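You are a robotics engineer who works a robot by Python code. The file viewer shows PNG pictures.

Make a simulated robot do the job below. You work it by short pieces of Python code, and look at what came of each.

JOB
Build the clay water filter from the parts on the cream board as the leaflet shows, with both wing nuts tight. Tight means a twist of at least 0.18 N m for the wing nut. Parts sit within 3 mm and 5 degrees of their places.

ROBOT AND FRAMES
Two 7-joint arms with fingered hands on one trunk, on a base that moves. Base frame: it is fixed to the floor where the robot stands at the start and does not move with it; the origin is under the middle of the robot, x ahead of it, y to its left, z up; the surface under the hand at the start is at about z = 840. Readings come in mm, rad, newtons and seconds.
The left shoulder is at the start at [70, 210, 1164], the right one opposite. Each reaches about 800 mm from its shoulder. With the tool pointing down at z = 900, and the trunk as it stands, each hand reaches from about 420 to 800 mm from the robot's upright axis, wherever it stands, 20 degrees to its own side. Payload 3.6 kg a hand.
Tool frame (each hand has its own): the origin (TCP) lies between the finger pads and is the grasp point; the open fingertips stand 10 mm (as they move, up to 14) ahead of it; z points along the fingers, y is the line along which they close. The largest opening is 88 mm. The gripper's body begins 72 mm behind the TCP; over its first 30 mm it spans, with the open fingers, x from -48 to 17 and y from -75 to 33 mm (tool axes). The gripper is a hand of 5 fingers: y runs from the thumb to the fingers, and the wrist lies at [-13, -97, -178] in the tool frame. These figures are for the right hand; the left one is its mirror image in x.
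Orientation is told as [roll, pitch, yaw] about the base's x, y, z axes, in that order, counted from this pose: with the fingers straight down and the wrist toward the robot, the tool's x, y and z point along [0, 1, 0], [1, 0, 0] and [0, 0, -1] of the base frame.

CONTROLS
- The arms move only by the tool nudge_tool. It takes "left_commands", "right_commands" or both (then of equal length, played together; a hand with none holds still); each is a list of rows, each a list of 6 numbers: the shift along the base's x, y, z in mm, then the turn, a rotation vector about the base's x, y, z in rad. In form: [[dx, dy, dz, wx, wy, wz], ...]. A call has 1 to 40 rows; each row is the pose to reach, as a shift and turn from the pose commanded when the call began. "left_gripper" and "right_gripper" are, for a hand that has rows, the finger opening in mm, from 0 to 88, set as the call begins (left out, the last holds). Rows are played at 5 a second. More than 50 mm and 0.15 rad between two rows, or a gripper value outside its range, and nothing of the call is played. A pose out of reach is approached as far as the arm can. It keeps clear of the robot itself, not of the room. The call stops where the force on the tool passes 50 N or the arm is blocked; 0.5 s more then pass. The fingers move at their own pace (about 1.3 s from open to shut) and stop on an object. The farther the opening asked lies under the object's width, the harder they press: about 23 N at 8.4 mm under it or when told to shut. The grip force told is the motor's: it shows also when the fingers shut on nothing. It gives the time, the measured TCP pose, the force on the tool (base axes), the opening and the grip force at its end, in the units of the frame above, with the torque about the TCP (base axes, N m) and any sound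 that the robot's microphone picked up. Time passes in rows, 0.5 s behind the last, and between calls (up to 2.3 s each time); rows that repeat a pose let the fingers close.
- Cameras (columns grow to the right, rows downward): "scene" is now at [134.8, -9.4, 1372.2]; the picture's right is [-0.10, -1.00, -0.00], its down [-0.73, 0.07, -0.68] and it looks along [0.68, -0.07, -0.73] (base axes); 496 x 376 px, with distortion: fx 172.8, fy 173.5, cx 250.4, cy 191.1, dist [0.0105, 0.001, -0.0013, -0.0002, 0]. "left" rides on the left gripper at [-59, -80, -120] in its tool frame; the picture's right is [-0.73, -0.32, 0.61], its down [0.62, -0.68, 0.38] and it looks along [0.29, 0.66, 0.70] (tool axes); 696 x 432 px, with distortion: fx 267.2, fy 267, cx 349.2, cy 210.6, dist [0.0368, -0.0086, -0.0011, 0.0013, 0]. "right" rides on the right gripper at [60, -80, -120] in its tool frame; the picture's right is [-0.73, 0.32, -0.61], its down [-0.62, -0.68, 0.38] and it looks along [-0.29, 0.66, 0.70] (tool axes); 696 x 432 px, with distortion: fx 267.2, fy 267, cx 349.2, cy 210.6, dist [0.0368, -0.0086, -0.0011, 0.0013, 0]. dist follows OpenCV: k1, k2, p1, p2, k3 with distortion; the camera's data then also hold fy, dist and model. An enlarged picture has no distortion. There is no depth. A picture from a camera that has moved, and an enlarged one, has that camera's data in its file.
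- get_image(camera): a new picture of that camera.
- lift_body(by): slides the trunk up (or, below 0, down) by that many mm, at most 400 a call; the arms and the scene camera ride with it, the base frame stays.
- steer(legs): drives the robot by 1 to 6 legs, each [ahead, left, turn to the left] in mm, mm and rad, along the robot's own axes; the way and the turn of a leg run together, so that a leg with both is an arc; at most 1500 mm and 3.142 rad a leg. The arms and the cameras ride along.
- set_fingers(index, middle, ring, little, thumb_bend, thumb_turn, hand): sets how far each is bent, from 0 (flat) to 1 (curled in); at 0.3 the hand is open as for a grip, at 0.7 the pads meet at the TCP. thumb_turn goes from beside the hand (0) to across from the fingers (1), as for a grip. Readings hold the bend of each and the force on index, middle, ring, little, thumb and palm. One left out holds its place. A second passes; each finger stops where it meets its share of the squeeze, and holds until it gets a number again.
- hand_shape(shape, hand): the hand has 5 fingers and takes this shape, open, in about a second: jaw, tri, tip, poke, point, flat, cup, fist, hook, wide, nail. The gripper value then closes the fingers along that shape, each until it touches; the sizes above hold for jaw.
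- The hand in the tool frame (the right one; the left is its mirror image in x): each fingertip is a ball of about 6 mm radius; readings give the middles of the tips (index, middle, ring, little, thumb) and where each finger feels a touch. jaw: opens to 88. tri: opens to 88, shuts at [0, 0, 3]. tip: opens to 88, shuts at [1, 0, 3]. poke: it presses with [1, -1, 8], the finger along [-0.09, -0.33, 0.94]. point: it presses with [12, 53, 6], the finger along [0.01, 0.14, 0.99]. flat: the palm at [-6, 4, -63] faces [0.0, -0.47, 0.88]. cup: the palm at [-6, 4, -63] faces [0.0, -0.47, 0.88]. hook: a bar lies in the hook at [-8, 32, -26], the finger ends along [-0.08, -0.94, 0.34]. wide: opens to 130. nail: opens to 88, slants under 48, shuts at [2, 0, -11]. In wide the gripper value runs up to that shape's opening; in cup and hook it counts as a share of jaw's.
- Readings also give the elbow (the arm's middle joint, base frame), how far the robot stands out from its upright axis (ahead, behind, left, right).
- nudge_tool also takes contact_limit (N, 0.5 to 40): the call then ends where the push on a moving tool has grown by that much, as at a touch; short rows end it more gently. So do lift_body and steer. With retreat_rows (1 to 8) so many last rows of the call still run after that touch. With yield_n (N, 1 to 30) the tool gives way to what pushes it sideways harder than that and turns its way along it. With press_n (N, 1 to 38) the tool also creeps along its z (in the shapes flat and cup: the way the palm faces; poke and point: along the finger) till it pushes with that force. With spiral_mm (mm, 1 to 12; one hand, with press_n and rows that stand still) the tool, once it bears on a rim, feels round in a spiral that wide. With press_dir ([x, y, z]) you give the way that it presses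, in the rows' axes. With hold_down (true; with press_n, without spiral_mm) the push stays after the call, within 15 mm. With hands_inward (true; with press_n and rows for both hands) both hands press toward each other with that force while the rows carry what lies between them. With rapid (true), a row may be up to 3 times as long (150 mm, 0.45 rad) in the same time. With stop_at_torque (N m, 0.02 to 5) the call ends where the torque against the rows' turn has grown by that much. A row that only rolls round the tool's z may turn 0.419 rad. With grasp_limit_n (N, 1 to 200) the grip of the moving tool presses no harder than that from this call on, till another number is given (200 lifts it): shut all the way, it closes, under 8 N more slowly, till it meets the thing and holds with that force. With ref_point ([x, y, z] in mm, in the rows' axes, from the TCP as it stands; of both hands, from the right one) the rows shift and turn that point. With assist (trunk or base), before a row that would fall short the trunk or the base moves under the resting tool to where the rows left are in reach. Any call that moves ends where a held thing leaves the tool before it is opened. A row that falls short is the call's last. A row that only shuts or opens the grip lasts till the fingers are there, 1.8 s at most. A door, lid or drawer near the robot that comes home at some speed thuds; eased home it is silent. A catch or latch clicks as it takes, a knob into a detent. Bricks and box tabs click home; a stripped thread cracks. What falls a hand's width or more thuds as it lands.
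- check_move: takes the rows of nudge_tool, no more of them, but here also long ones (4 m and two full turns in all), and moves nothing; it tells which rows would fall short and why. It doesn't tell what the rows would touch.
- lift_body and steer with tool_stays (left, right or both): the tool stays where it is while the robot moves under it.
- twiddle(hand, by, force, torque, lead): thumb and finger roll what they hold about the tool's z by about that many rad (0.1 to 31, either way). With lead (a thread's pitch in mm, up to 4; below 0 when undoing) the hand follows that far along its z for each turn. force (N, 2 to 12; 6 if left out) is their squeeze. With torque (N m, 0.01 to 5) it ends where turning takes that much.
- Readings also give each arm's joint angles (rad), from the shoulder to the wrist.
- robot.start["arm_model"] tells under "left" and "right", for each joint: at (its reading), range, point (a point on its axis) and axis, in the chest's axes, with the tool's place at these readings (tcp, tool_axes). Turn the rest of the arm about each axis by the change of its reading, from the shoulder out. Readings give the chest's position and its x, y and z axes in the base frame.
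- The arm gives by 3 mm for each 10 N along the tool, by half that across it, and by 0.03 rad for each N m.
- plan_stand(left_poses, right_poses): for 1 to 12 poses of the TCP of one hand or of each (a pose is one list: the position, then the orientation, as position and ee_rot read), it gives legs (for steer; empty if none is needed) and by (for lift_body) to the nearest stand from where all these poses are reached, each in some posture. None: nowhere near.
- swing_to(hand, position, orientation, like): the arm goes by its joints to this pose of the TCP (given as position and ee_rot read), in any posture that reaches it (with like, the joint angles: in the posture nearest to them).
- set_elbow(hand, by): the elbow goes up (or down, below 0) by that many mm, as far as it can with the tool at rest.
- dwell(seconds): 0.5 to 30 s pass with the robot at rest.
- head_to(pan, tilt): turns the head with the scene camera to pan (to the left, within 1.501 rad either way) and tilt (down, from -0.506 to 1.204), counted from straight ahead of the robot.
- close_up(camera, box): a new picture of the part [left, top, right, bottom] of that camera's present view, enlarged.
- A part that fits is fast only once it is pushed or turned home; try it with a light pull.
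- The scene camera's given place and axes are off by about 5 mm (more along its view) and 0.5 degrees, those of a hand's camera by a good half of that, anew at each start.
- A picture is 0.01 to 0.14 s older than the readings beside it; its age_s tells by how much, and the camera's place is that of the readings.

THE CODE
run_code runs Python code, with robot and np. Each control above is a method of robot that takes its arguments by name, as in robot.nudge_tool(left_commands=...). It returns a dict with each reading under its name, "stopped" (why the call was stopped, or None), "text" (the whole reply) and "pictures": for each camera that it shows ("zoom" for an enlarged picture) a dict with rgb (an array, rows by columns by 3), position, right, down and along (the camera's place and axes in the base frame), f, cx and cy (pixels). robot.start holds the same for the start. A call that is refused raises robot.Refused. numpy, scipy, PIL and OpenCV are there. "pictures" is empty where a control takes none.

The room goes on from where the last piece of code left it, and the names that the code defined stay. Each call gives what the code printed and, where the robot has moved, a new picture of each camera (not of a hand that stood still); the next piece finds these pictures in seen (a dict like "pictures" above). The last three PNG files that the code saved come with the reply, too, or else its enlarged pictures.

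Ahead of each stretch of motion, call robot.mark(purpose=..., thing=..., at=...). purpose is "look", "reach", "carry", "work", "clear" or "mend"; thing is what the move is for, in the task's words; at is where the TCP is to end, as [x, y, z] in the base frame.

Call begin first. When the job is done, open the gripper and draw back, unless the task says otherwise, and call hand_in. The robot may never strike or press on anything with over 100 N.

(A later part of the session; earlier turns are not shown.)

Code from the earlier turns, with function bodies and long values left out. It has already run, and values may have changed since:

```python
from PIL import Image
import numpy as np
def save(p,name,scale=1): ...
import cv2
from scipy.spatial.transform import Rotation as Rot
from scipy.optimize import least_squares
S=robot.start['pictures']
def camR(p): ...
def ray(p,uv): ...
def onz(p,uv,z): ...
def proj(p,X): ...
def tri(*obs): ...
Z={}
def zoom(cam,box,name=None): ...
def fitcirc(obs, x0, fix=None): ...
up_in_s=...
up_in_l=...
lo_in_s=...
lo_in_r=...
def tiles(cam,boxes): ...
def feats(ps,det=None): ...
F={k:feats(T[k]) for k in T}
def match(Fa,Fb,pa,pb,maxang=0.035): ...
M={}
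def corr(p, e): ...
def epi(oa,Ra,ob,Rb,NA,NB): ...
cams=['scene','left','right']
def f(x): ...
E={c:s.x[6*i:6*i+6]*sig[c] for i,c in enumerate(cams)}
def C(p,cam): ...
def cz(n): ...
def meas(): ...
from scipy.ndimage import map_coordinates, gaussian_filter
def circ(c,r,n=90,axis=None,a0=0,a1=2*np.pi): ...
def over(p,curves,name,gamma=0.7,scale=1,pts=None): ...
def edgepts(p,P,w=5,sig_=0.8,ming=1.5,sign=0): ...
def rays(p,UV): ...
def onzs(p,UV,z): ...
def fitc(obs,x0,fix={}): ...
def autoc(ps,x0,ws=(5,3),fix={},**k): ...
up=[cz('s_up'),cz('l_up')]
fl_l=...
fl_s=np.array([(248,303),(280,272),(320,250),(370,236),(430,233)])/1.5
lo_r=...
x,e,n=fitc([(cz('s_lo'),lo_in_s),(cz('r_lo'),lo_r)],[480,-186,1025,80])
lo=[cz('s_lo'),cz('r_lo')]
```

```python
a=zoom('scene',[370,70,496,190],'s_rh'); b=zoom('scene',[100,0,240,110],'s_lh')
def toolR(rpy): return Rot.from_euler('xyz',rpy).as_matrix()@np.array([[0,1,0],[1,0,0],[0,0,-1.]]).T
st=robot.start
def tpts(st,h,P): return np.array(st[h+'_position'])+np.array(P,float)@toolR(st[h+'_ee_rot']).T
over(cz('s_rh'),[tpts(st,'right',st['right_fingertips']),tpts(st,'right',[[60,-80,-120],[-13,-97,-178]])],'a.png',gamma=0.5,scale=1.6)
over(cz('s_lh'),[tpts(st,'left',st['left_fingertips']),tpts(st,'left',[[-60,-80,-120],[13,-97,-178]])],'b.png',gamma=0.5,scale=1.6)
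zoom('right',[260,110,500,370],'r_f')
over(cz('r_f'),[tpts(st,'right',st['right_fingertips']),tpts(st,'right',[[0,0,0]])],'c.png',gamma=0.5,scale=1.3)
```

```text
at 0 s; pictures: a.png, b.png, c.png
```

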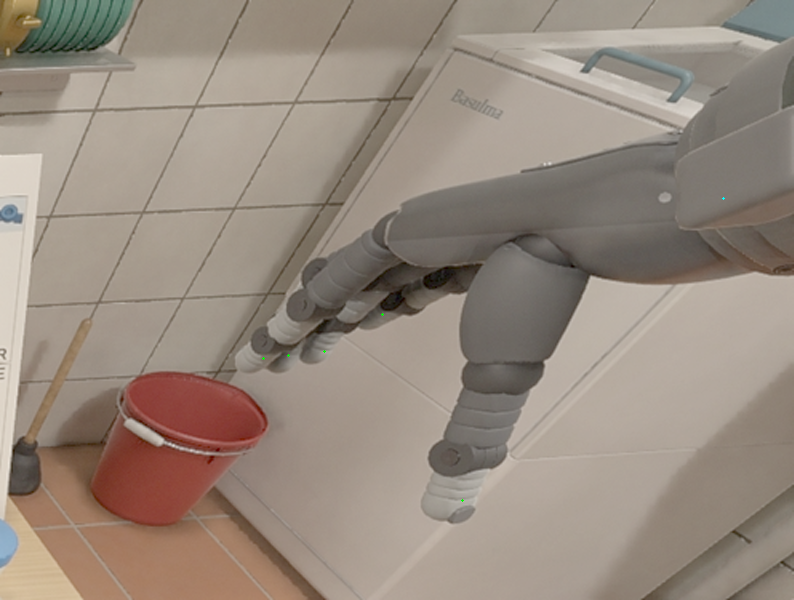

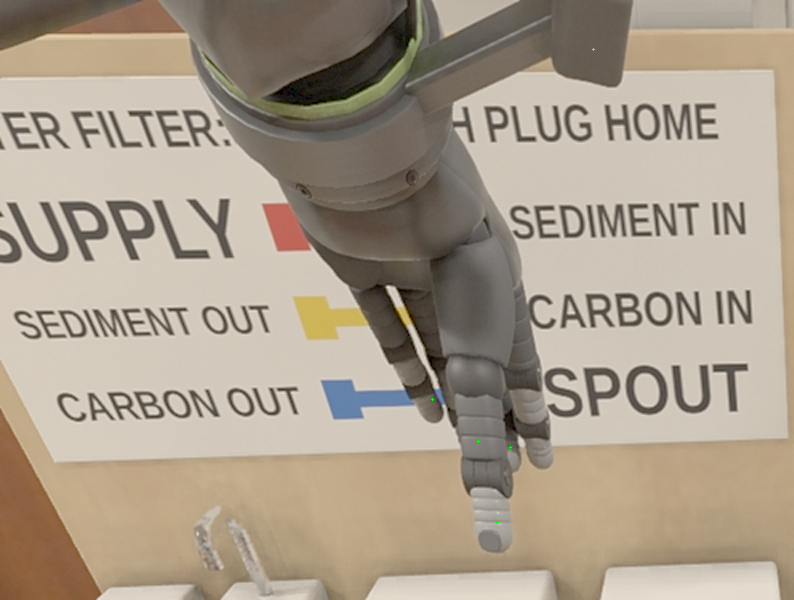

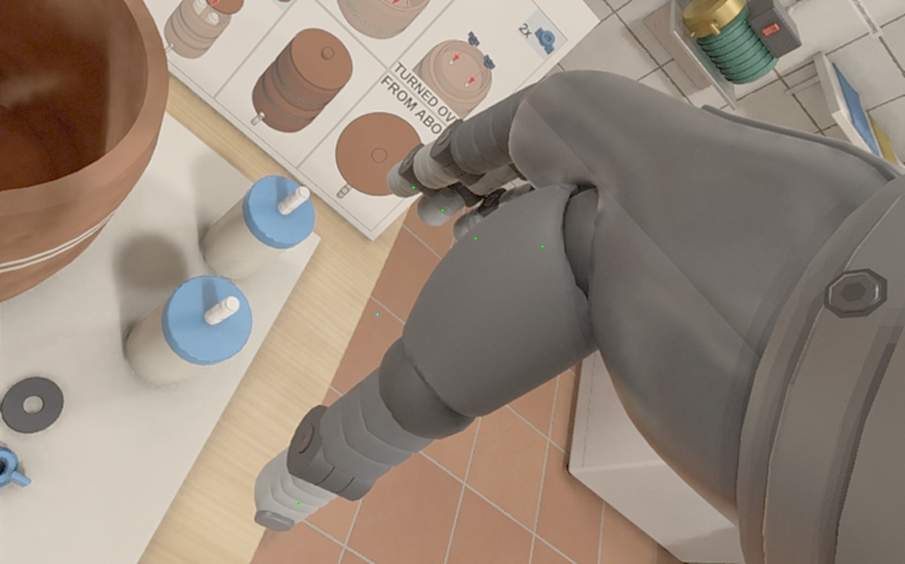

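```python
print('washer out',autoc([cz('r_n')],[408.6,-324,853.9,18.5],ws=(10,4),fix={2:853.9}))
print('washer in',autoc([cz('r_n')],[408.6,-324,853.9,5.8],ws=(6,3),fix={2:853.9}))
print('washerL out',autoc([cz('l_up'),cz('s_l')],[615.8,174.6,853.8,18],ws=(4,2),fix={2:853.9}))
print('capA',autoc([cz('r_c'),cz('s_c')],[480.3,-370.4,945,27.5],ws=(6,3)))
print('capB',autoc([cz('r_c'),cz('s_c')],[580.2,-370.6,945,27.5],ws=(6,3)))
print('stem',autoc([cz('r_c')],[479.6,-369.4,975.7,4.5],ws=(4,2),fix={2:975.7}))
for c in ([536.4,61.7],[536.4,-13.8]): print('hole',autoc([cz('l_holes')],[*c,888,5.8],ws=(8,4),fix={2:888}))
print('wing tips',tri((cz('s_rails'),(393,177)),(cz('r_n'),(205,256))),tri((cz('s_rails'),(458,168)),(cz('r_n'),(368,339))))
print('flange',onz(cz('r_n'),(217,315),852),onz(cz('r_n'),(339,290),852))
print('nut L',onz(cz('s_l'),(172,103),863.6),onz(cz('s_l'),(148,89),870),onz(cz('s_l'),(199,112),870))
def totool(st,h,P): return (np.array(P)-st[h+'_position'])@toolR(st[h+'_ee_rot'])
for n,a,b in [('tip',(250,360),(402,181)),('dip',(264,341),(406,178)),('pip',(302,302),(434,156)),('mcp',(392,237),(520,135)),('thumbtip',(450,500),(285,495)),('thumb ip',(452,458),(305,440))]:
    X,e=tri((cz('s_rh'),np.array(a)/1.6),(cz('r_f'),np.array(b)/1.3)); print(n,totool(st,'right',X),e)
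last=dict(robot.start)
def pose(h,r=None):
    r=r or last; return np.array(r[h+'_position'],float),toolR(r[h+'_ee_rot'])
def Ryaw(deg,roll=0,pitch=0): return toolR(np.radians([roll,pitch,deg]))
def rel(h,p,R):
    p0,R0=pose(h); return list(np.r_[np.array(p)-p0,Rot.from_matrix(R@R0.T).as_rotvec()])
print(robot.check_move(right_commands=[rel('right',[408,-324,900],Ryaw(60)),rel('right',[408,-324,854],Ryaw(60)),rel('right',[408,-324,1070],Ryaw(60)),rel('right',[536,62,1070],Ryaw(100)),rel('right',[536,62,893],Ryaw(100))])['text'])
print(robot.check_move(left_commands=[rel('left',[616,175,1050],Ryaw(-60)),rel('left',[616,175,854],Ryaw(-60)),rel('left',[616,175,1070],Ryaw(-60)),rel('left',[536,-14,1070],Ryaw(-100)),rel('left',[536,-14,893],Ryaw(-100))])['text'])
```

```text
washer out (array([ 408.967, -323.501,  853.9  ,   17.422]), 0.18, 120)
washer in (array([ 408.368, -324.269,  853.9  ,    5.337]), 0.14, 115)
washerL out (array([615.663, 174.509, 853.9  ,  17.239]), 0.2, 193)
capA (array([ 480.446, -370.251,  944.604,   26.962]), 0.18, 232)
capB (array([ 580.038, -370.251,  944.428,   27.08 ]), 0.15, 228)
stem (array([ 480.197, -370.013,  975.7  ,    3.936]), 0.05, 105)
hole (array([536.526,  62.126, 888.   ,   6.135]), 0.02, 120)
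hole (array([536.365, -14.058, 888.   ,   6.124]), 0.03, 113)
wing tips (array([ 371.104, -310.106,  861.309]), [0.4, 0.4]) (array([ 370.914, -349.658,  867.135]), [0.1, 0.1])
flange [ 363.149 -320.757  852.   ] [ 378.64  -338.871  852.   ]
nut L [622.755 305.339 863.6  ] [630.762 320.216 870.   ] [607.115 282.046 870.   ]
tip [ 8.059 50.527  4.478] [0.3, 0.3]
dip [11.554 44.681 -5.955] [2.6, 2.6]
pip [ 15.99   35.477 -27.922] [3.3, 3.3]
mcp [ 13.834  21.487 -59.785] [3.6, 3.6]
thumbtip [  2.791 -49.549   0.973] [0.3, 0.3]
thumb ip [ 10.665 -44.092 -14.598] [0.3, 0.3]
every row is in reach
right fingertips at the last pose, as now bent (base frame): [[521.0, 111.0, 893.0], [534.0, 114.0, 892.0], [548.0, 117.0, 895.0], [561.0, 117.0, 911.0], [543.0, 14.0, 894.0]]
every row is in reach
left fingertips at the last pose, as now bent (base frame): [[521.0, -59.0, 890.0], [535.0, -63.0, 889.0], [549.0, -65.0, 892.0], [562.0, -65.0, 908.0], [544.0, 37.0, 891.0]]
at 0 s; pictures: scene
```

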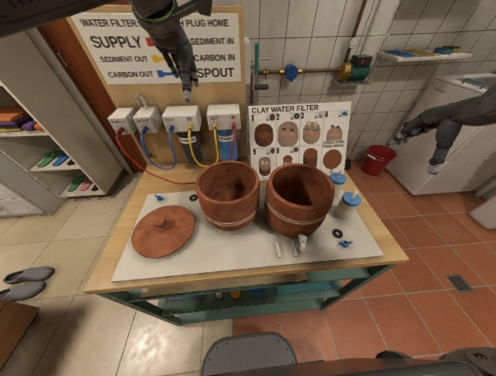

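```python
from scipy.interpolate import PchipInterpolator
from scipy.spatial.transform import Slerp
LOG=[]; PICS=[]
def brief(r,hs=('left','right')):
    if r.get('stopped'): print('STOPPED:',r['stopped'])
    for h in hs:
        if h+'_position' in r:
            print(h,'pos',r[h+'_position'],'rpy',np.degrees(r[h+'_ee_rot']).round(1),'F',r[h+'_contact_force'],'M',r[h+'_moment'],'w',r[h+'_gripper_width'],'g',r[h+'_grasp_force'],'ff',r[h+'_finger forces'])
    ex=[l for l in r['text'].split('\n') if not (l.startswith(('left_','right_','trunk travel','robot x','stands','chest','head pan','time:')))]
    if ex: print('  |',' / '.join(ex))
def upd(r):
    last.update({k:v for k,v in r.items() if k!='pictures'}); LOG.append({k:v for k,v in r.items() if k!='pictures'}); return r
def dense(h,wps,start=None,n=200):
    p0,R0=start if start is not None else pose(h)
    P=[p0]+[np.array(w[0],float) for w in wps]; Rs=[R0]
    for w in wps: Rs.append(w[1] if len(w)>1 and w[1] is not None else Rs[-1])
    P=np.array(P); RR=Rot.from_matrix(np.array(Rs))
    seg=[max(np.linalg.norm(P[i+1]-P[i])/50,(RR[i+1]*RR[i].inv()).magnitude()/0.15,1e-3) for i in range(len(P)-1)]
    s=np.r_[0,np.cumsum(seg)]; t=np.linspace(0,s[-1],n)
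    PP=PchipInterpolator(s,P)(t) if len(P)>2 else P[0]+np.outer(t/s[-1],P[1]-P[0])
    Q=Slerp(s,RR)(np.clip(t,0,s[-1]))
    d=np.maximum(np.linalg.norm(np.diff(PP,axis=0),axis=1)/50,(Q[1:]*Q[:-1].inv()).magnitude()/0.15)+1e-9
    return np.r_[0,np.cumsum(d)],PP,Q,p0,R0
def ease(n):
    v=np.minimum(np.minimum((np.arange(n)+1)/2.5,(n-np.arange(n))/3.5),1.0); return np.cumsum(v)/v.sum(),v.max()/v.sum()
def need(L,speed):
    n=1
    while ease(n)[1]*L>speed: n+=1
    return n
def rows_of(D,n):
    s,PP,Q,p0,R0=D; u=ease(n)[0]*s[-1]; u=np.clip(u,0,s[-1])
    P=np.stack([np.interp(u,s,PP[:,k]) for k in range(3)],1); q=Slerp(s,Q)(u)
    return np.c_[P-p0,(q*Rot.from_matrix(R0).inv()).as_rotvec()].tolist()
def plan(left=None,right=None,speed=0.8,nmin=1,hold=0):
    D={h:dense(h,w) for h,w in (('left',left),('right',right)) if w is not None}
    n=max([need(d[0][-1],speed) for d in D.values()]+[nmin])
    out={h+'_commands':rows_of(d,n) for h,d in D.items()}
    for k in out: out[k]+= [out[k][-1]]*hold
    return out
def go(left=None,right=None,speed=0.8,nmin=1,hold=0,check=True,quiet=False,**kw):
    c=plan(left,right,speed,nmin,hold)
    n=len(list(c.values())[0]); assert n<=40,n
    if check:
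        t=robot.check_move(**c)['text']
        if 'every row is in reach' not in t or 'fall' in t: print('CHECK:',t); raise RuntimeError('reach')
    r=upd(robot.nudge_tool(**c,**kw))
    if not quiet: print(n,'rows'); brief(r,[h for h,w in (('left',left),('right',right)) if w is not None])
    return r
def snap(cam,name=None):
    p=robot.get_image(camera=cam)['pictures'][cam]; PICS.append((cam,p,dict(last)))
    if name: Z[name]=p
    return p
for c in cams: PICS.append((c,S[c],dict(robot.start)))
robot.mark(purpose='reach',thing='washers',at=[408.5,-324,895])
r=upd(robot.hand_shape(shape='nail',hand='right')); r=upd(robot.hand_shape(shape='nail',hand='left'))
print(r['right_fingertips'],r['left_fingertips'])
r=go(right=[([408.5,-330,1030],Ryaw(50)),([408.5,-324,895],Ryaw(60))],left=[([612,170,1080],Ryaw(-55)),([615.7,174.5,895],Ryaw(-60))],right_gripper=44,left_gripper=44)
print(r['right_fingertips'],r['left_fingertips'])
```

```text
[[0.7, 48.1, 3.0], [-8.2, -3.3, -39.4], [-21.2, -6.2, -46.4], [-29.9, -6.8, -51.5], [-0.7, -49.8, 0.5]] [[-1.4, 49.1, 1.4], [8.4, -2.6, -34.6], [20.9, -6.2, -43.0], [30.8, -6.8, -47.2], [-0.1, -49.9, 0.8]]
15 rows
left pos [613.6, 175.5, 894.7] rpy [ -0.1   0.  -60. ] F [0.3, 1.0, -0.2] M [0.04, -0.02, -0.01] w 42.5 g 0.0 ff [0.1, 0.0, 0.0, 0.1, 0.0, 0.0]
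right pos [406.2, -322.5, 896.0] rpy [-0.3 -0.3 60.2] F [0.1, 0.5, 0.0] M [-0.01, 0.0, -0.02] w 44.0 g 0.2 ff [0.1, 0.1, 0.0, 0.0, 0.0, 0.0]
  | left joints allow a turn about the tool's z of: [0.698, -0.349] / right joints allow a turn about the tool's z of: [1.396, -0.698]
[[1.1, 28.4, -9.4], [-8.2, -3.3, -39.4], [-21.2, -6.2, -46.4], [-30.4, -6.3, -51.8], [1.3, -27.3, -11.9]] [[-1.0, 27.1, -10.7], [7.9, -3.6, -39.5], [21.3, -6.6, -47.5], [30.2, -7.1, -52.2], [-0.9, -28.7, -11.3]]
at 6 s; pictures: scene, right, left
```

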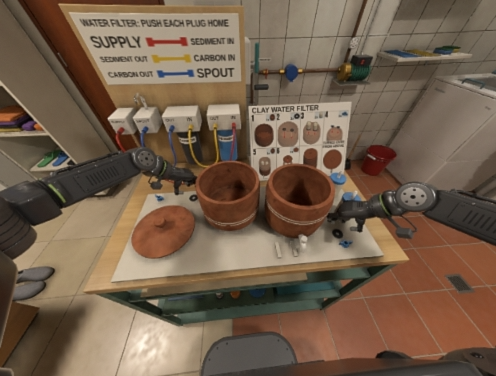

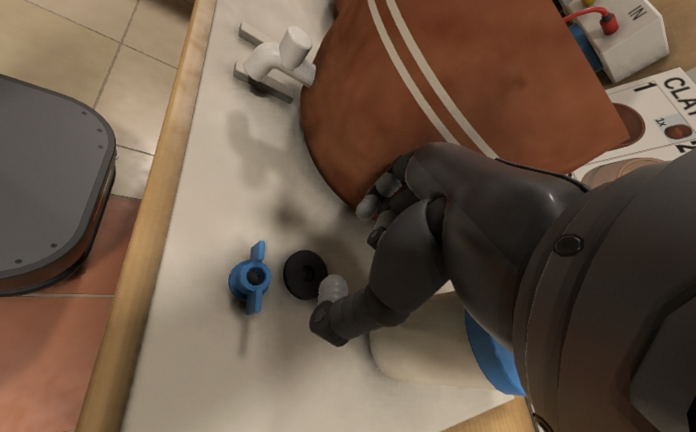

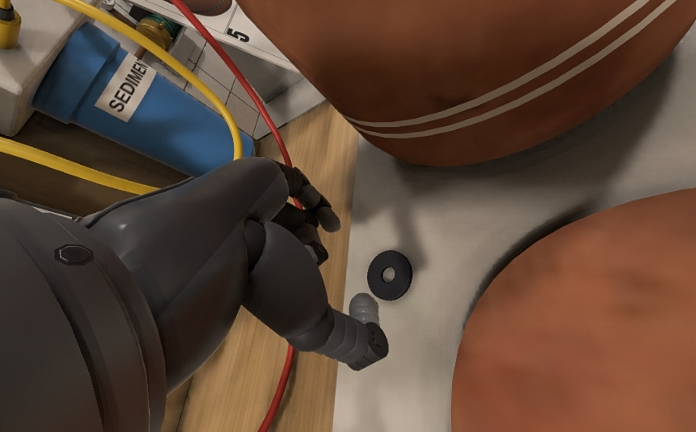

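```python
snap('right','r_h1'); snap('left','l_h1'); snap('scene','s_h1')
zoom('right',[215,170,415,350],'r_w'); zoom('left',[270,170,470,370],'l_w')
print(autoc([cz('r_w')],[408.6,-324,853.9,17],ws=(14,6,3),fix={2:853.9}))
print(autoc([cz('l_w')],[615.7,174.5,853.9,17],ws=(14,6,3),fix={2:853.9}))
for h,n,c,fn in (('right','r_w',[408.6,-324,853.9],'a.png'),('left','l_w',[615.7,174.5,853.9],'b.png')):
    tp=tpts(last,h,last[h+'_fingertips'])
    over(cz(n),[circ(c,17,40),tp[[0,4]]]+[circ(t,6,24,axis=t-Z[n]['position']) for t in tp[[0,4]]],fn,gamma=0.5,scale=1.3)
zoom('scene',[320,170,440,260],'s_rh2')
over(cz('s_rh2'),[tpts(last,'right',last['right_fingertips']),tpts(last,'right',[[60,-80,-120],[-13,-97,-178]])],'c.png',gamma=0.5,scale=1.6)
```

```text
(array([ 402.993, -324.52 ,  853.9  ,   17.057]), 0.19, 108)
(array([616.31 , 174.478, 853.9  ,  17.323]), 0.21, 116)
at 6 s; pictures: a.png, b.png, c.png
```

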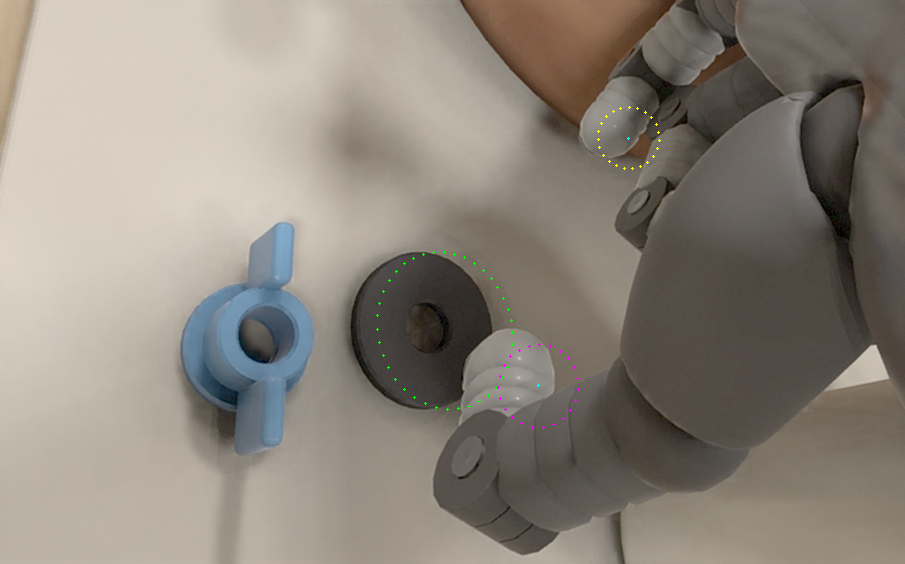

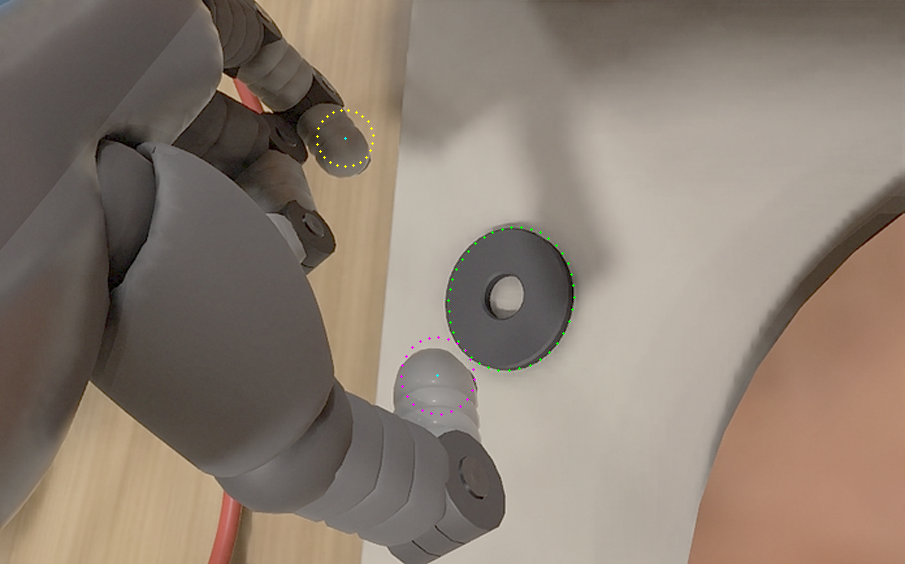

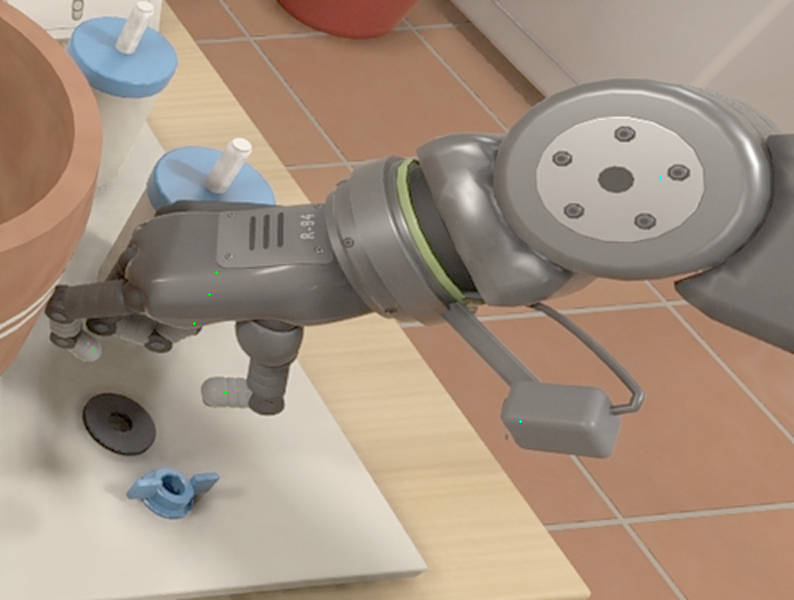

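```python
OBS={}   # point name -> list of (cam, pic, uv)
KNOWN=[] # (cam,pic,uv,X,sigma mm)
def camof(n): return {'s':'scene','l':'left','r':'right'}[n[0]]
def ob(name,n,uv): OBS.setdefault(name,[]).append((camof(n),Z[n],np.array(uv,float)))
def obc(name,n,c,r,ws=(8,4,3)):
    x,e,k=autoc([cz(n)],[*c,r],ws=ws,fix={2:c[2]}); ob(name,n,proj(cz(n),x[:3])[0]); return x,e,k
def kn(n,uv,X,s=1.2): KNOWN.append((camof(n),Z[n],np.array(uv,float),np.array(X,float),s))
tr=tpts(last,'right',last['right_fingertips']); tl=tpts(last,'left',last['left_fingertips'])
kn('r_w',np.array([509,372])/1.3,tr[4]); kn('r_w',np.array([610,127])/1.3,tr[0])
kn('l_w',np.array([437,388])/1.3,tl[4]); kn('l_w',np.array([343,149])/1.3,tl[0])
kn('s_rh2',np.array([216,391])/1.6,tr[4],1.8); kn('s_rh2',np.array([90,349])/1.6,tr[0],1.8)
tr0=tpts(st,'right',st['right_fingertips']); tl0=tpts(st,'left',st['left_fingertips'])
kn('r_f',np.array([286,490])/1.3,tr0[4],1.8); kn('r_f',np.array([407,180])/1.3,tr0[0],1.8)
kn('s_rh',np.array([450,499])/1.6,tr0[4],2); kn('s_rh',np.array([250,359])/1.6,tr0[0],2)
kn('s_lh',np.array([491,528])/1.6,tl0[4],2); kn('s_lh',np.array([541,453])/1.6,tl0[0],2)
print(obc('wR','r_w',[403,-324.5,853.9],5.4)); print(obc('wR','r_n',[408.4,-324.2,853.9],5.4)); ob('wR','s_rails',(385,129)); ob('wR','s_rh2',np.array([119,422])/1.6)
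print(obc('wL','l_w',[616.3,174.5,853.9],5.4)); ob('wL','l_pot',(124,230)); ob('wL','s_l',(378,106))
ob('nR','r_w',np.array([266,337])/1.3); ob('nR','r_n',(283,301)); ob('nR','s_rails',(426,175))
ob('cAt','s_c',(224,196)); ob('cAt','r_c',(322,251)); ob('cBt','s_c',(133,67)); ob('cBt','r_c',(442,66))
zoom('right',[215,0,375,110],'r_tap'); 
F['right2']=feats(tiles('right',[[436,0,696,162],[150,0,410,162]])); F['left2']=feats(tiles('left',[[0,0,260,162],[150,0,410,162]]))
MM=[(a,S[a],b,S[b],m) for (a,b),m in M.items()]
for a,pa,k in (('right',Z['r_h1'],'right2'),('left',Z['l_h1'],'left2')):
    for b in cams:
        m=match(F[k],F[b],pa,S[b]); print(k,b,len(m))
        if len(m)>5: MM.append((a,pa,b,S[b],m))
save(Z['r_tap'],'a.png'); save(Z['r_rails'],'b.png')
```

```text
(array([ 403.741, -324.424,  853.9  ,    5.462]), 0.12, 110)
(array([ 408.92 , -323.394,  853.9  ,    4.656]), 0.15, 110)
(array([615.736, 173.805, 853.9  ,   4.161]), 0.12, 116)
right2 scene 54
right2 left 75
right2 right 10
left2 scene 39
left2 left 35
left2 right 55
at 6 s; pictures: a.png, b.png
```

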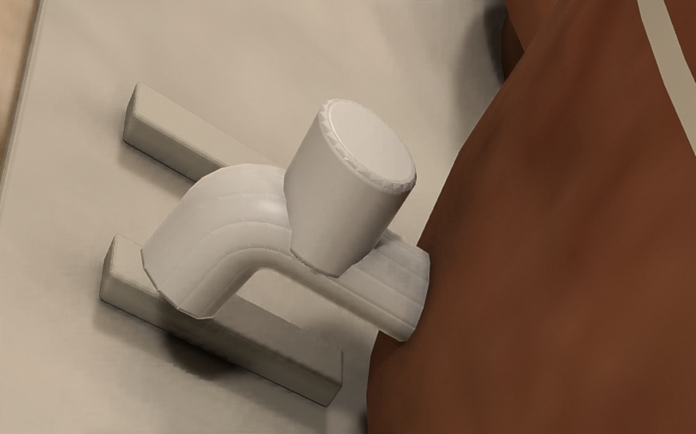

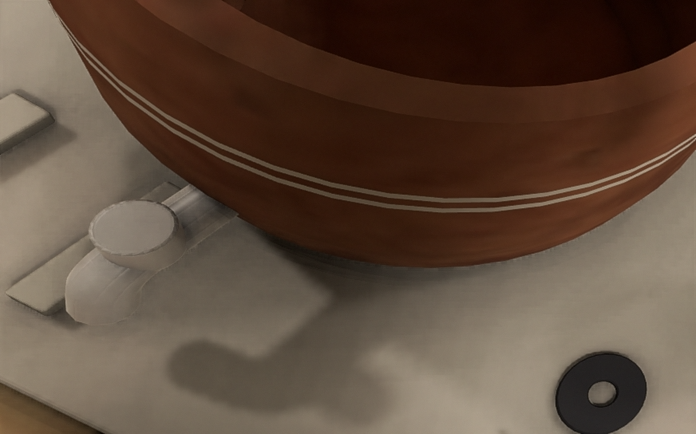

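```python
ob('tap','r_tap',(369,141)); ob('tap','r_rails',(133,228)); ob('tap','s_rails',(220,153))
OBS['wL'][0]=('left',Z['l_w'],np.array([505,297])/1.3)
OBS['wR'][1]=('right',Z['r_n'],np.array([375,144.]))
def key(cam,p): return (cam,)+tuple(np.round(p['position'],1))+tuple(np.round(p['along'],4))
def nrm(p,uv):
    o,d=ray(p,uv); c=camR(p).T@d; return c/np.linalg.norm(c)
EC={}
sig={'scene':np.r_[[0.006]*3,3,3,5],'left':np.r_[[0.004]*3,[2.2]*3],'right':np.r_[[0.004]*3,[2.2]*3]}
sgc=np.r_[[0.0015]*3,[0.6]*3]
def BA(verbose=True):
    global E,EC
    caps={}
    for l in OBS.values():
        for c,p,uv in l: caps.setdefault(key(c,p),(c,p))
    for c,p,*_ in KNOWN: caps.setdefault(key(c,p),(c,p))
    for a,pa,b,pb,m in MM: caps.setdefault(key(a,pa),(a,pa)); caps.setdefault(key(b,pb),(b,pb))
    ks=list(caps); R0={k:camR(caps[k][1]) for k in ks}; O0={k:np.array(caps[k][1]['position']) for k in ks}
    ob_={n:[(key(c,p),nrm(p,uv)) for c,p,uv in l] for n,l in OBS.items() if len(l)>1}
    kn_=[(key(c,p),nrm(p,uv),X,s) for c,p,uv,X,s in KNOWN]
    mm=[(key(a,pa),key(b,pb),np.array([q[0] for q in m]),np.array([q[1] for q in m])) for a,pa,b,pb,m in MM]
    def f(x,rep=False):
        E_={c:x[6*i:6*i+6]*sig[c] for i,c in enumerate(cams)}; P={}; EC_={}
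        for j,k in enumerate(ks):
            e=E_[k[0]]+x[18+6*j:24+6*j]*sgc; EC_[k]=e; P[k]=(O0[k]+R0[k]@e[3:],R0[k]@Rot.from_rotvec(e[:3]).as_matrix())
        r=[x]
        for ka,kb,NA,NB in mm:
            e=epi(*P[ka],*P[kb],NA,NB)/0.001; r.append(np.sign(e)*np.sqrt(np.log1p(e**2))*min(1,np.sqrt(150/len(e))))
            if rep: print(ka[0],kb[0],len(e),'med',np.median(abs(e)).round(2))
        for n,l in ob_.items():
            A=np.zeros((3,3)); b=np.zeros(3); rs=[]
            for k,c in l:
                o,R=P[k]; d=R@c; Mx=np.eye(3)-np.outer(d,d); A+=Mx; b+=Mx@o; rs.append((o,Mx))
            X=np.linalg.solve(A,b); e=[Mx@(X-o) for o,Mx in rs]; r.append(np.concatenate(e)/0.4)
            if rep: print(n,X,np.linalg.norm(e,axis=1).round(1))
        ee=[]
        for k,c,X,s in kn_:
            o,R=P[k]; v=R.T@(X-o); e=v-c*(v@c); r.append(e/s); ee.append(np.linalg.norm(e).round(1))
        if rep: print('known',np.array(ee)); return E_,EC_
        return np.concatenate(r)
    s=least_squares(f,np.zeros(18+6*len(ks)))
    E,EC=f(s.x,True); print(E)
def C(p,cam):
    q=dict(p); o,R=corr(p,EC.get(key(cam,p),E[cam])); q['position']=o; q['right'],q['down'],q['along']=R[:,0],R[:,1],R[:,2]; return q
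BA()
up=[cz('s_up'),cz('l_up')]; lo=[cz('s_lo'),cz('r_lo')]
print('up in',autoc(up,[536.7,24.8,1008.4,87],ws=(8,4,3)));print('lo in',autoc(lo,[488.5,-188,1020,82.5],ws=(8,4,3)))
```

```text
scene right 935 med 0.56
scene left 604 med 0.43
left right 293 med 0.58
right scene 54 med 0.41
right left 75 med 0.46
right right 10 med 0.92
left scene 39 med 0.67
left left 35 med 0.66
left right 55 med 1.36
wR [ 407.258 -326.826  854.134] [0.2 0.1 0.2 0. ]
wL [616.113 173.018 853.76 ] [0.1 0.1 0.1]
nR [ 368.584 -332.648  863.215] [0.1 0.2 0.1]
cAt [ 478.544 -372.497  976.224] [0.1 0.1]
cBt [ 579.643 -373.532  974.923] [0.1 0.1]
tap [ 369.225 -187.339  916.873] [0.1 0.  0.1]
known [1.2 0.3 0.7 0.6 0.7 1.3 0.9 0.6 0.2 1.4 1.8 1.6]
{'scene': array([ 0.006, -0.004,  0.001,  2.354, -4.758,  5.349]), 'left': array([ 0.002,  0.003, -0.001, -1.668, -1.958,  0.217]), 'right': array([-0.003,  0.002, -0.001,  0.819,  4.463, -4.281])}
up in (array([ 536.298,   22.175, 1010.642,   86.954]), 0.13, 220)
lo in (array([ 487.909, -190.281, 1020.798,   82.829]), 0.01, 239)
at 6 s; pictures: none, as the robot has not moved
```

```python
def tipmid(h,r=None):
    r=r or last; t=np.array(r[h+'_fingertips']); return (t[0]+t[4])/2
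wR=np.array([407.3,-326.8,851]); wL=np.array([616.1,173.0,851])
Rr,Rl=Ryaw(60),Ryaw(-60)
pR=wR-Rr@[1.2,0.3,0]+[0,0,3]; pL=wL-Rl@[-1.0,-0.5,0]+[0,0,3]
robot.mark(purpose='reach',thing='washers',at=list(pR))
r=go(right=[(pR,Rr)],left=[(pL,Rl)],speed=0.3,contact_limit=6)
z=[[0,0,0,0,0,0]]
r=upd(robot.nudge_tool(right_commands=z*5,left_commands=z*5,press_n=3)); brief(r)
```

```text
5 rows
left pos [619.4, 174.4, 855.1] rpy [ -0.1  -0.1 -60. ] F [-1.0, -0.5, 0.5] M [-0.01, 0.02, 0.04] w 42.5 g 0.1 ff [0.1, 0.1, 0.0, 0.0, 0.0, 0.0]
right pos [408.3, -329.7, 854.6] rpy [ 0.3  0.2 60. ] F [0.1, 0.2, 0.1] M [-0.01, 0.03, 0.01] w 44.0 g 0.0 ff [0.0, 0.0, 0.0, 0.1, 0.0, 0.0]
  | left joints allow a turn about the tool's z of: [0.698, -0.349] / right joints allow a turn about the tool's z of: [0.349, -0.698]
left pos [617.8, 173.4, 848.2] rpy [ -0.1   0.1 -60. ] F [-0.7, 0.4, -0.3] M [0.01, -0.02, -0.01] w 42.5 g 0.0 ff [0.0, 0.0, 0.1, 0.1, 0.0, 0.0]
right pos [408.3, -329.0, 849.8] rpy [ 0.2  0.3 60. ] F [-0.3, -0.4, -0.4] M [0.0, 0.01, 0.01] w 44.0 g 0.2 ff [0.1, 0.1, 0.0, 0.1, 0.0, 0.1]
  | left joints allow a turn about the tool's z of: [0.698, -0.349] / right joints allow a turn about the tool's z of: [0.349, -0.873]
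at 10 s; pictures: scene, right, left
```

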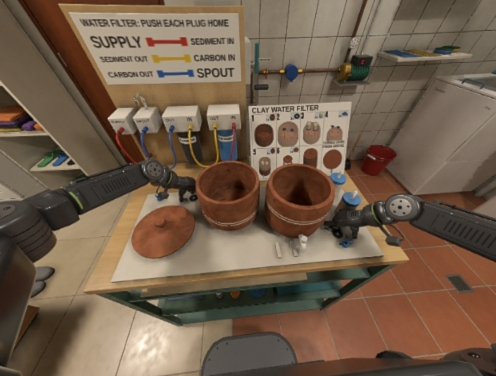

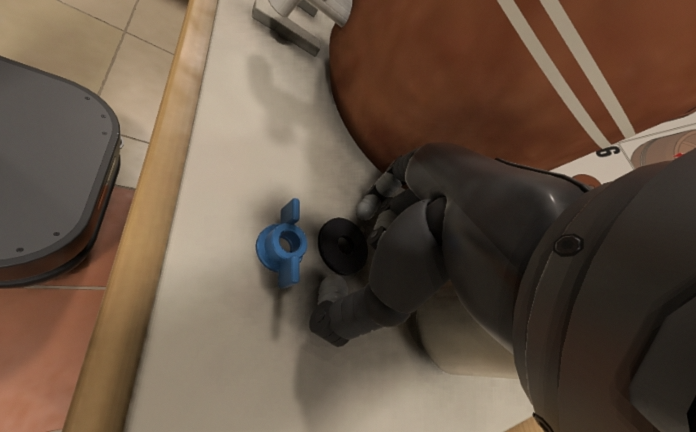

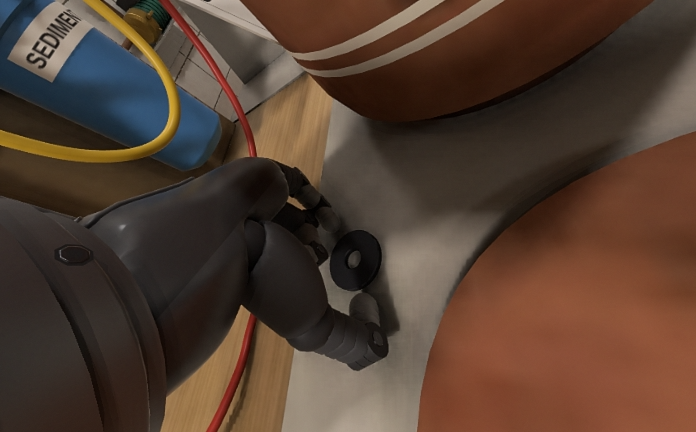

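```python
def refresh():
    r=robot.get_image(camera='scene')
    if 'left_position' in r: upd(r)
    return r
r=refresh(); print(r.keys()); print(r['text'][:300])
zoom('right',[270,170,420,350],'r_w2'); zoom('left',[280,170,430,350],'l_w2')
for h,n,c,fn in (('right','r_w2',[407.3,-326.8,854],'a.png'),('left','l_w2',[616.1,173,854],'b.png')):
    x=autoc([cz(n)],[*c,17],ws=(10,6,3),fix={2:854}); print(x)
    tp=tpts(last,h,last[h+'_fingertips']); print(h,'tips',tp[[0,4]],tp[[0,4]].mean(0), 'cam',Z[n]['position'],tpts(last,h,[[60 if h=='right' else -59,-80,-120]]))
    over(cz(n),[circ(c,17,40),tp[[0,4]]]+[circ(t,6,24,axis=t-Z[n]['position']) for t in tp[[0,4]]],fn,gamma=0.45,scale=1.3)
```

```text
dict_keys(['stopped', 'text', 'taken', 'pictures'])
taken
(array([ 406.805, -327.429,  854.   ,   17.55 ]), 0.22, 101)
right tips [[ 421.613 -303.828  859.034]
 [ 393.597 -351.951  861.869]] [ 407.605 -327.889  860.451] cam [ 318.6 -367.7  968. ] [[ 317.108 -367.878  970.517]]
(array([614.655, 173.134, 854.   ,  17.493]), 0.22, 105)
left tips [[630.489 149.422 858.875]
 [602.715 197.819 859.53 ]] [616.602 173.62  859.203] cam [526.2 214.  966.3] [[527.004 213.271 968.398]]
at 10 s; pictures: a.png, b.png
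```

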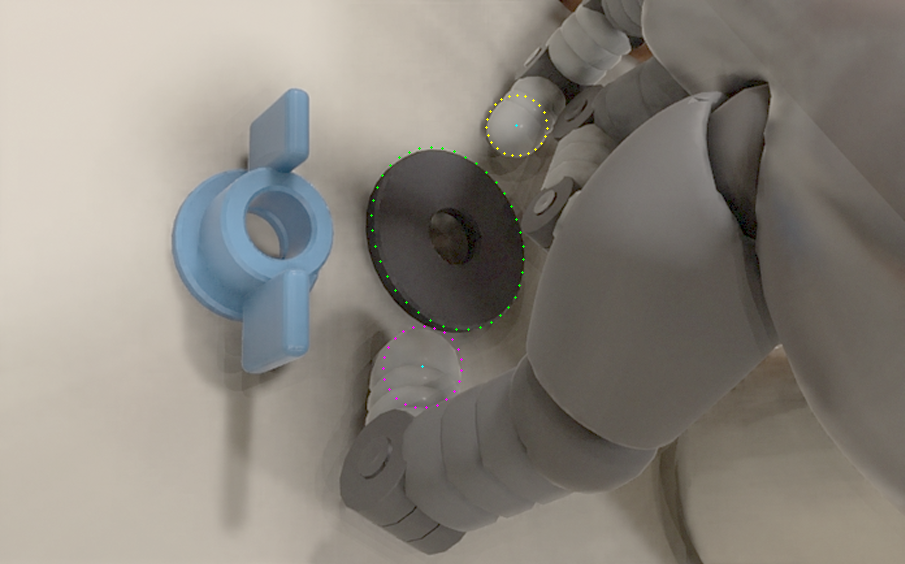

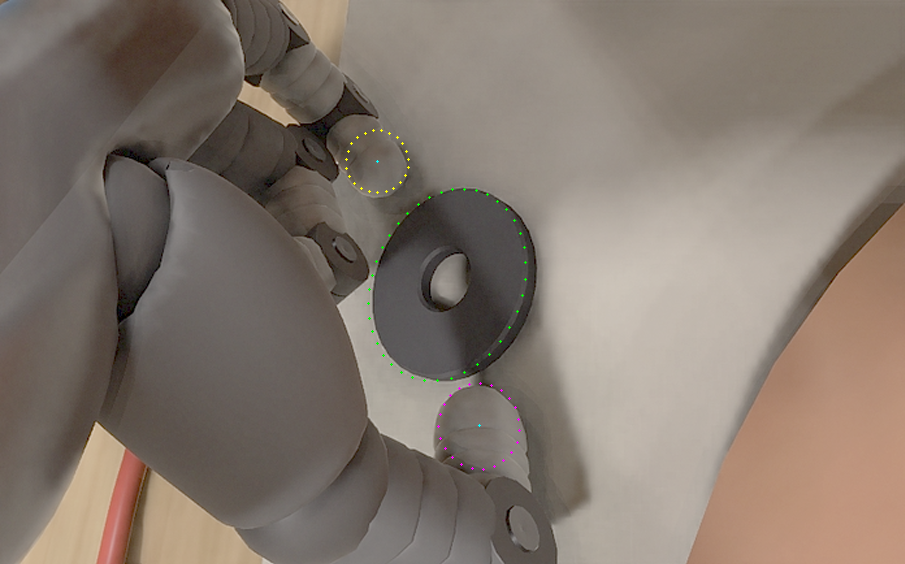

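```python
MOUNT={}
for h in ('left','right'):
    p0,R0=pose(h,robot.start); MOUNT[h]=(R0.T@(S[h]['position']-p0),R0.T@camR(S[h]))
def campose(h,p):
    R=camR(p)@MOUNT[h][1].T; return np.array(p['position'])-R@MOUNT[h][0],R
def refresh(hs=('left','right')):
    for h in hs:
        p=robot.get_image(camera=h)['pictures'][h]; P,R=campose(h,p)
        last[h+'_position']=P.round(2).tolist(); last[h+'_ee_rot']=Rot.from_matrix(R@toolR([0,0,0]).T).as_euler('xyz').tolist()
r=upd(robot.nudge_tool(right_commands=z*6,left_commands=z*6,press_n=3)); brief(r)
if min(r['left_contact_force'][2],r['right_contact_force'][2])>1.2 or max(r['left_contact_force'][2],r['right_contact_force'][2])<-1.2:
    r=upd(robot.nudge_tool(right_commands=z*6,left_commands=z*6,press_n=3,right_gripper=0,left_gripper=0,grasp_limit_n=5)); brief(r)
    print(r['left_fingertips'],r['right_fingertips'])
```

```text
left pos [618.5, 174.8, 847.9] rpy [ -0.1   0.1 -60. ] F [-0.3, -1.1, 2.8] M [0.02, 0.02, 0.02] w 43.1 g 0.0 ff [1.2, 0.0, 0.0, 0.0, 2.3, 0.1]
right pos [407.3, -327.5, 848.1] rpy [ 0.1  0.3 60. ] F [0.6, 0.0, 3.6] M [0.06, -0.06, 0.02] w 44.1 g 0.1 ff [3.1, 0.0, 0.1, 0.0, 0.3, 0.0]
  | left joints allow a turn about the tool's z of: [0.698, -0.349] / right joints allow a turn about the tool's z of: [0.349, -0.873]
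left pos [617.6, 175.6, 847.9] rpy [ -0.1   0.1 -60. ] F [-0.5, 2.5, 3.4] M [-0.01, 0.06, -0.01] w 27.4 g 5.0 ff [5.8, 0.0, 0.0, 0.0, 7.5, 0.0]
right pos [407.3, -327.9, 848.2] rpy [ 0.1  0.3 60. ] F [0.5, -0.1, 3.2] M [0.01, 0.01, 0.0] w 28.0 g 5.0 ff [5.6, 0.0, 0.1, 0.0, 5.9, 0.0]
  | left joints allow a turn about the tool's z of: [0.698, -0.349] / right joints allow a turn about the tool's z of: [0.349, -0.873]
[[-2.0, 18.7, -10.3], [7.3, -3.2, -46.9], [20.4, -5.8, -51.3], [29.5, -6.7, -57.4], [-0.8, -22.3, -11.3]] [[2.7, 18.0, -11.5], [-6.8, -3.0, -45.3], [-21.1, -7.1, -50.6], [-29.7, -5.9, -55.9], [1.4, -20.6, -11.3]]
at 13 s; pictures: scene, right, left
```

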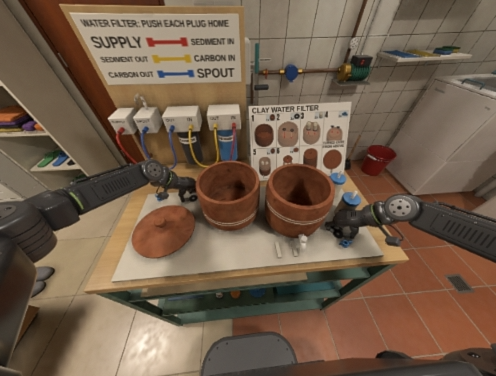

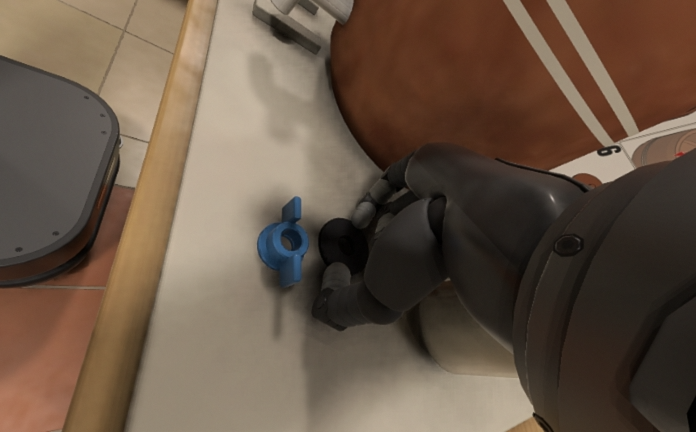

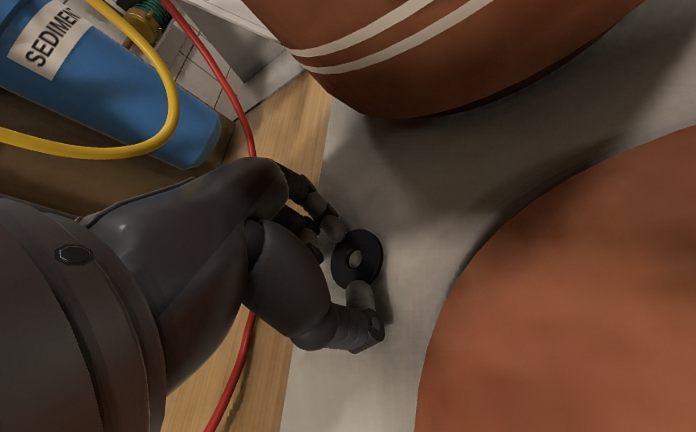

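```python
robot.mark(purpose='carry',thing='washers',at=[407.3,-328,896])
rows=[[0,0,8*(i+1),0,0,0] for i in range(6)]
r=upd(robot.nudge_tool(right_commands=rows,left_commands=rows)); brief(r)
print(r['left_fingertips'],r['right_fingertips'])
refresh()
zoom('right',[290,185,410,325],'r_w3'); zoom('left',[295,195,415,335],'l_w3')
over(cz('r_w3'),[],'a.png',gamma=0.45); over(cz('l_w3'),[],'b.png',gamma=0.45)
zoom('scene',[300,185,383,247],'s_w3'); over(cz('s_w3'),[],'c.png',gamma=0.5,scale=1.4)
```

```text
left pos [617.5, 172.8, 894.3] rpy [ -0.2  -0.1 -60. ] F [-0.2, 0.4, -0.6] M [0.01, -0.02, -0.01] w 27.0 g 3.1 ff [3.5, 0.1, 0.0, 0.0, 2.9, 0.0]
right pos [408.4, -329.6, 895.3] rpy [ 0.1  0.3 60. ] F [-0.4, 0.3, 0.2] M [-0.03, 0.0, -0.01] w 27.1 g 5.0 ff [4.3, 0.0, 0.0, 0.0, 4.4, 0.0]
  | left joints allow a turn about the tool's z of: [0.698, -0.349] / right joints allow a turn about the tool's z of: [1.396, -0.698]
[[-0.8, 19.3, -10.5], [7.1, -2.9, -45.3], [20.6, -4.9, -52.3], [30.9, -6.2, -56.7], [-0.8, -22.3, -11.3]] [[2.6, 19.0, -10.0], [-6.3, -3.5, -47.7], [-21.4, -5.3, -53.6], [-30.9, -4.9, -58.2], [1.4, -20.6, -11.3]]
at 15 s; pictures: scene, right, left, a.png, b.png, c.png
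```

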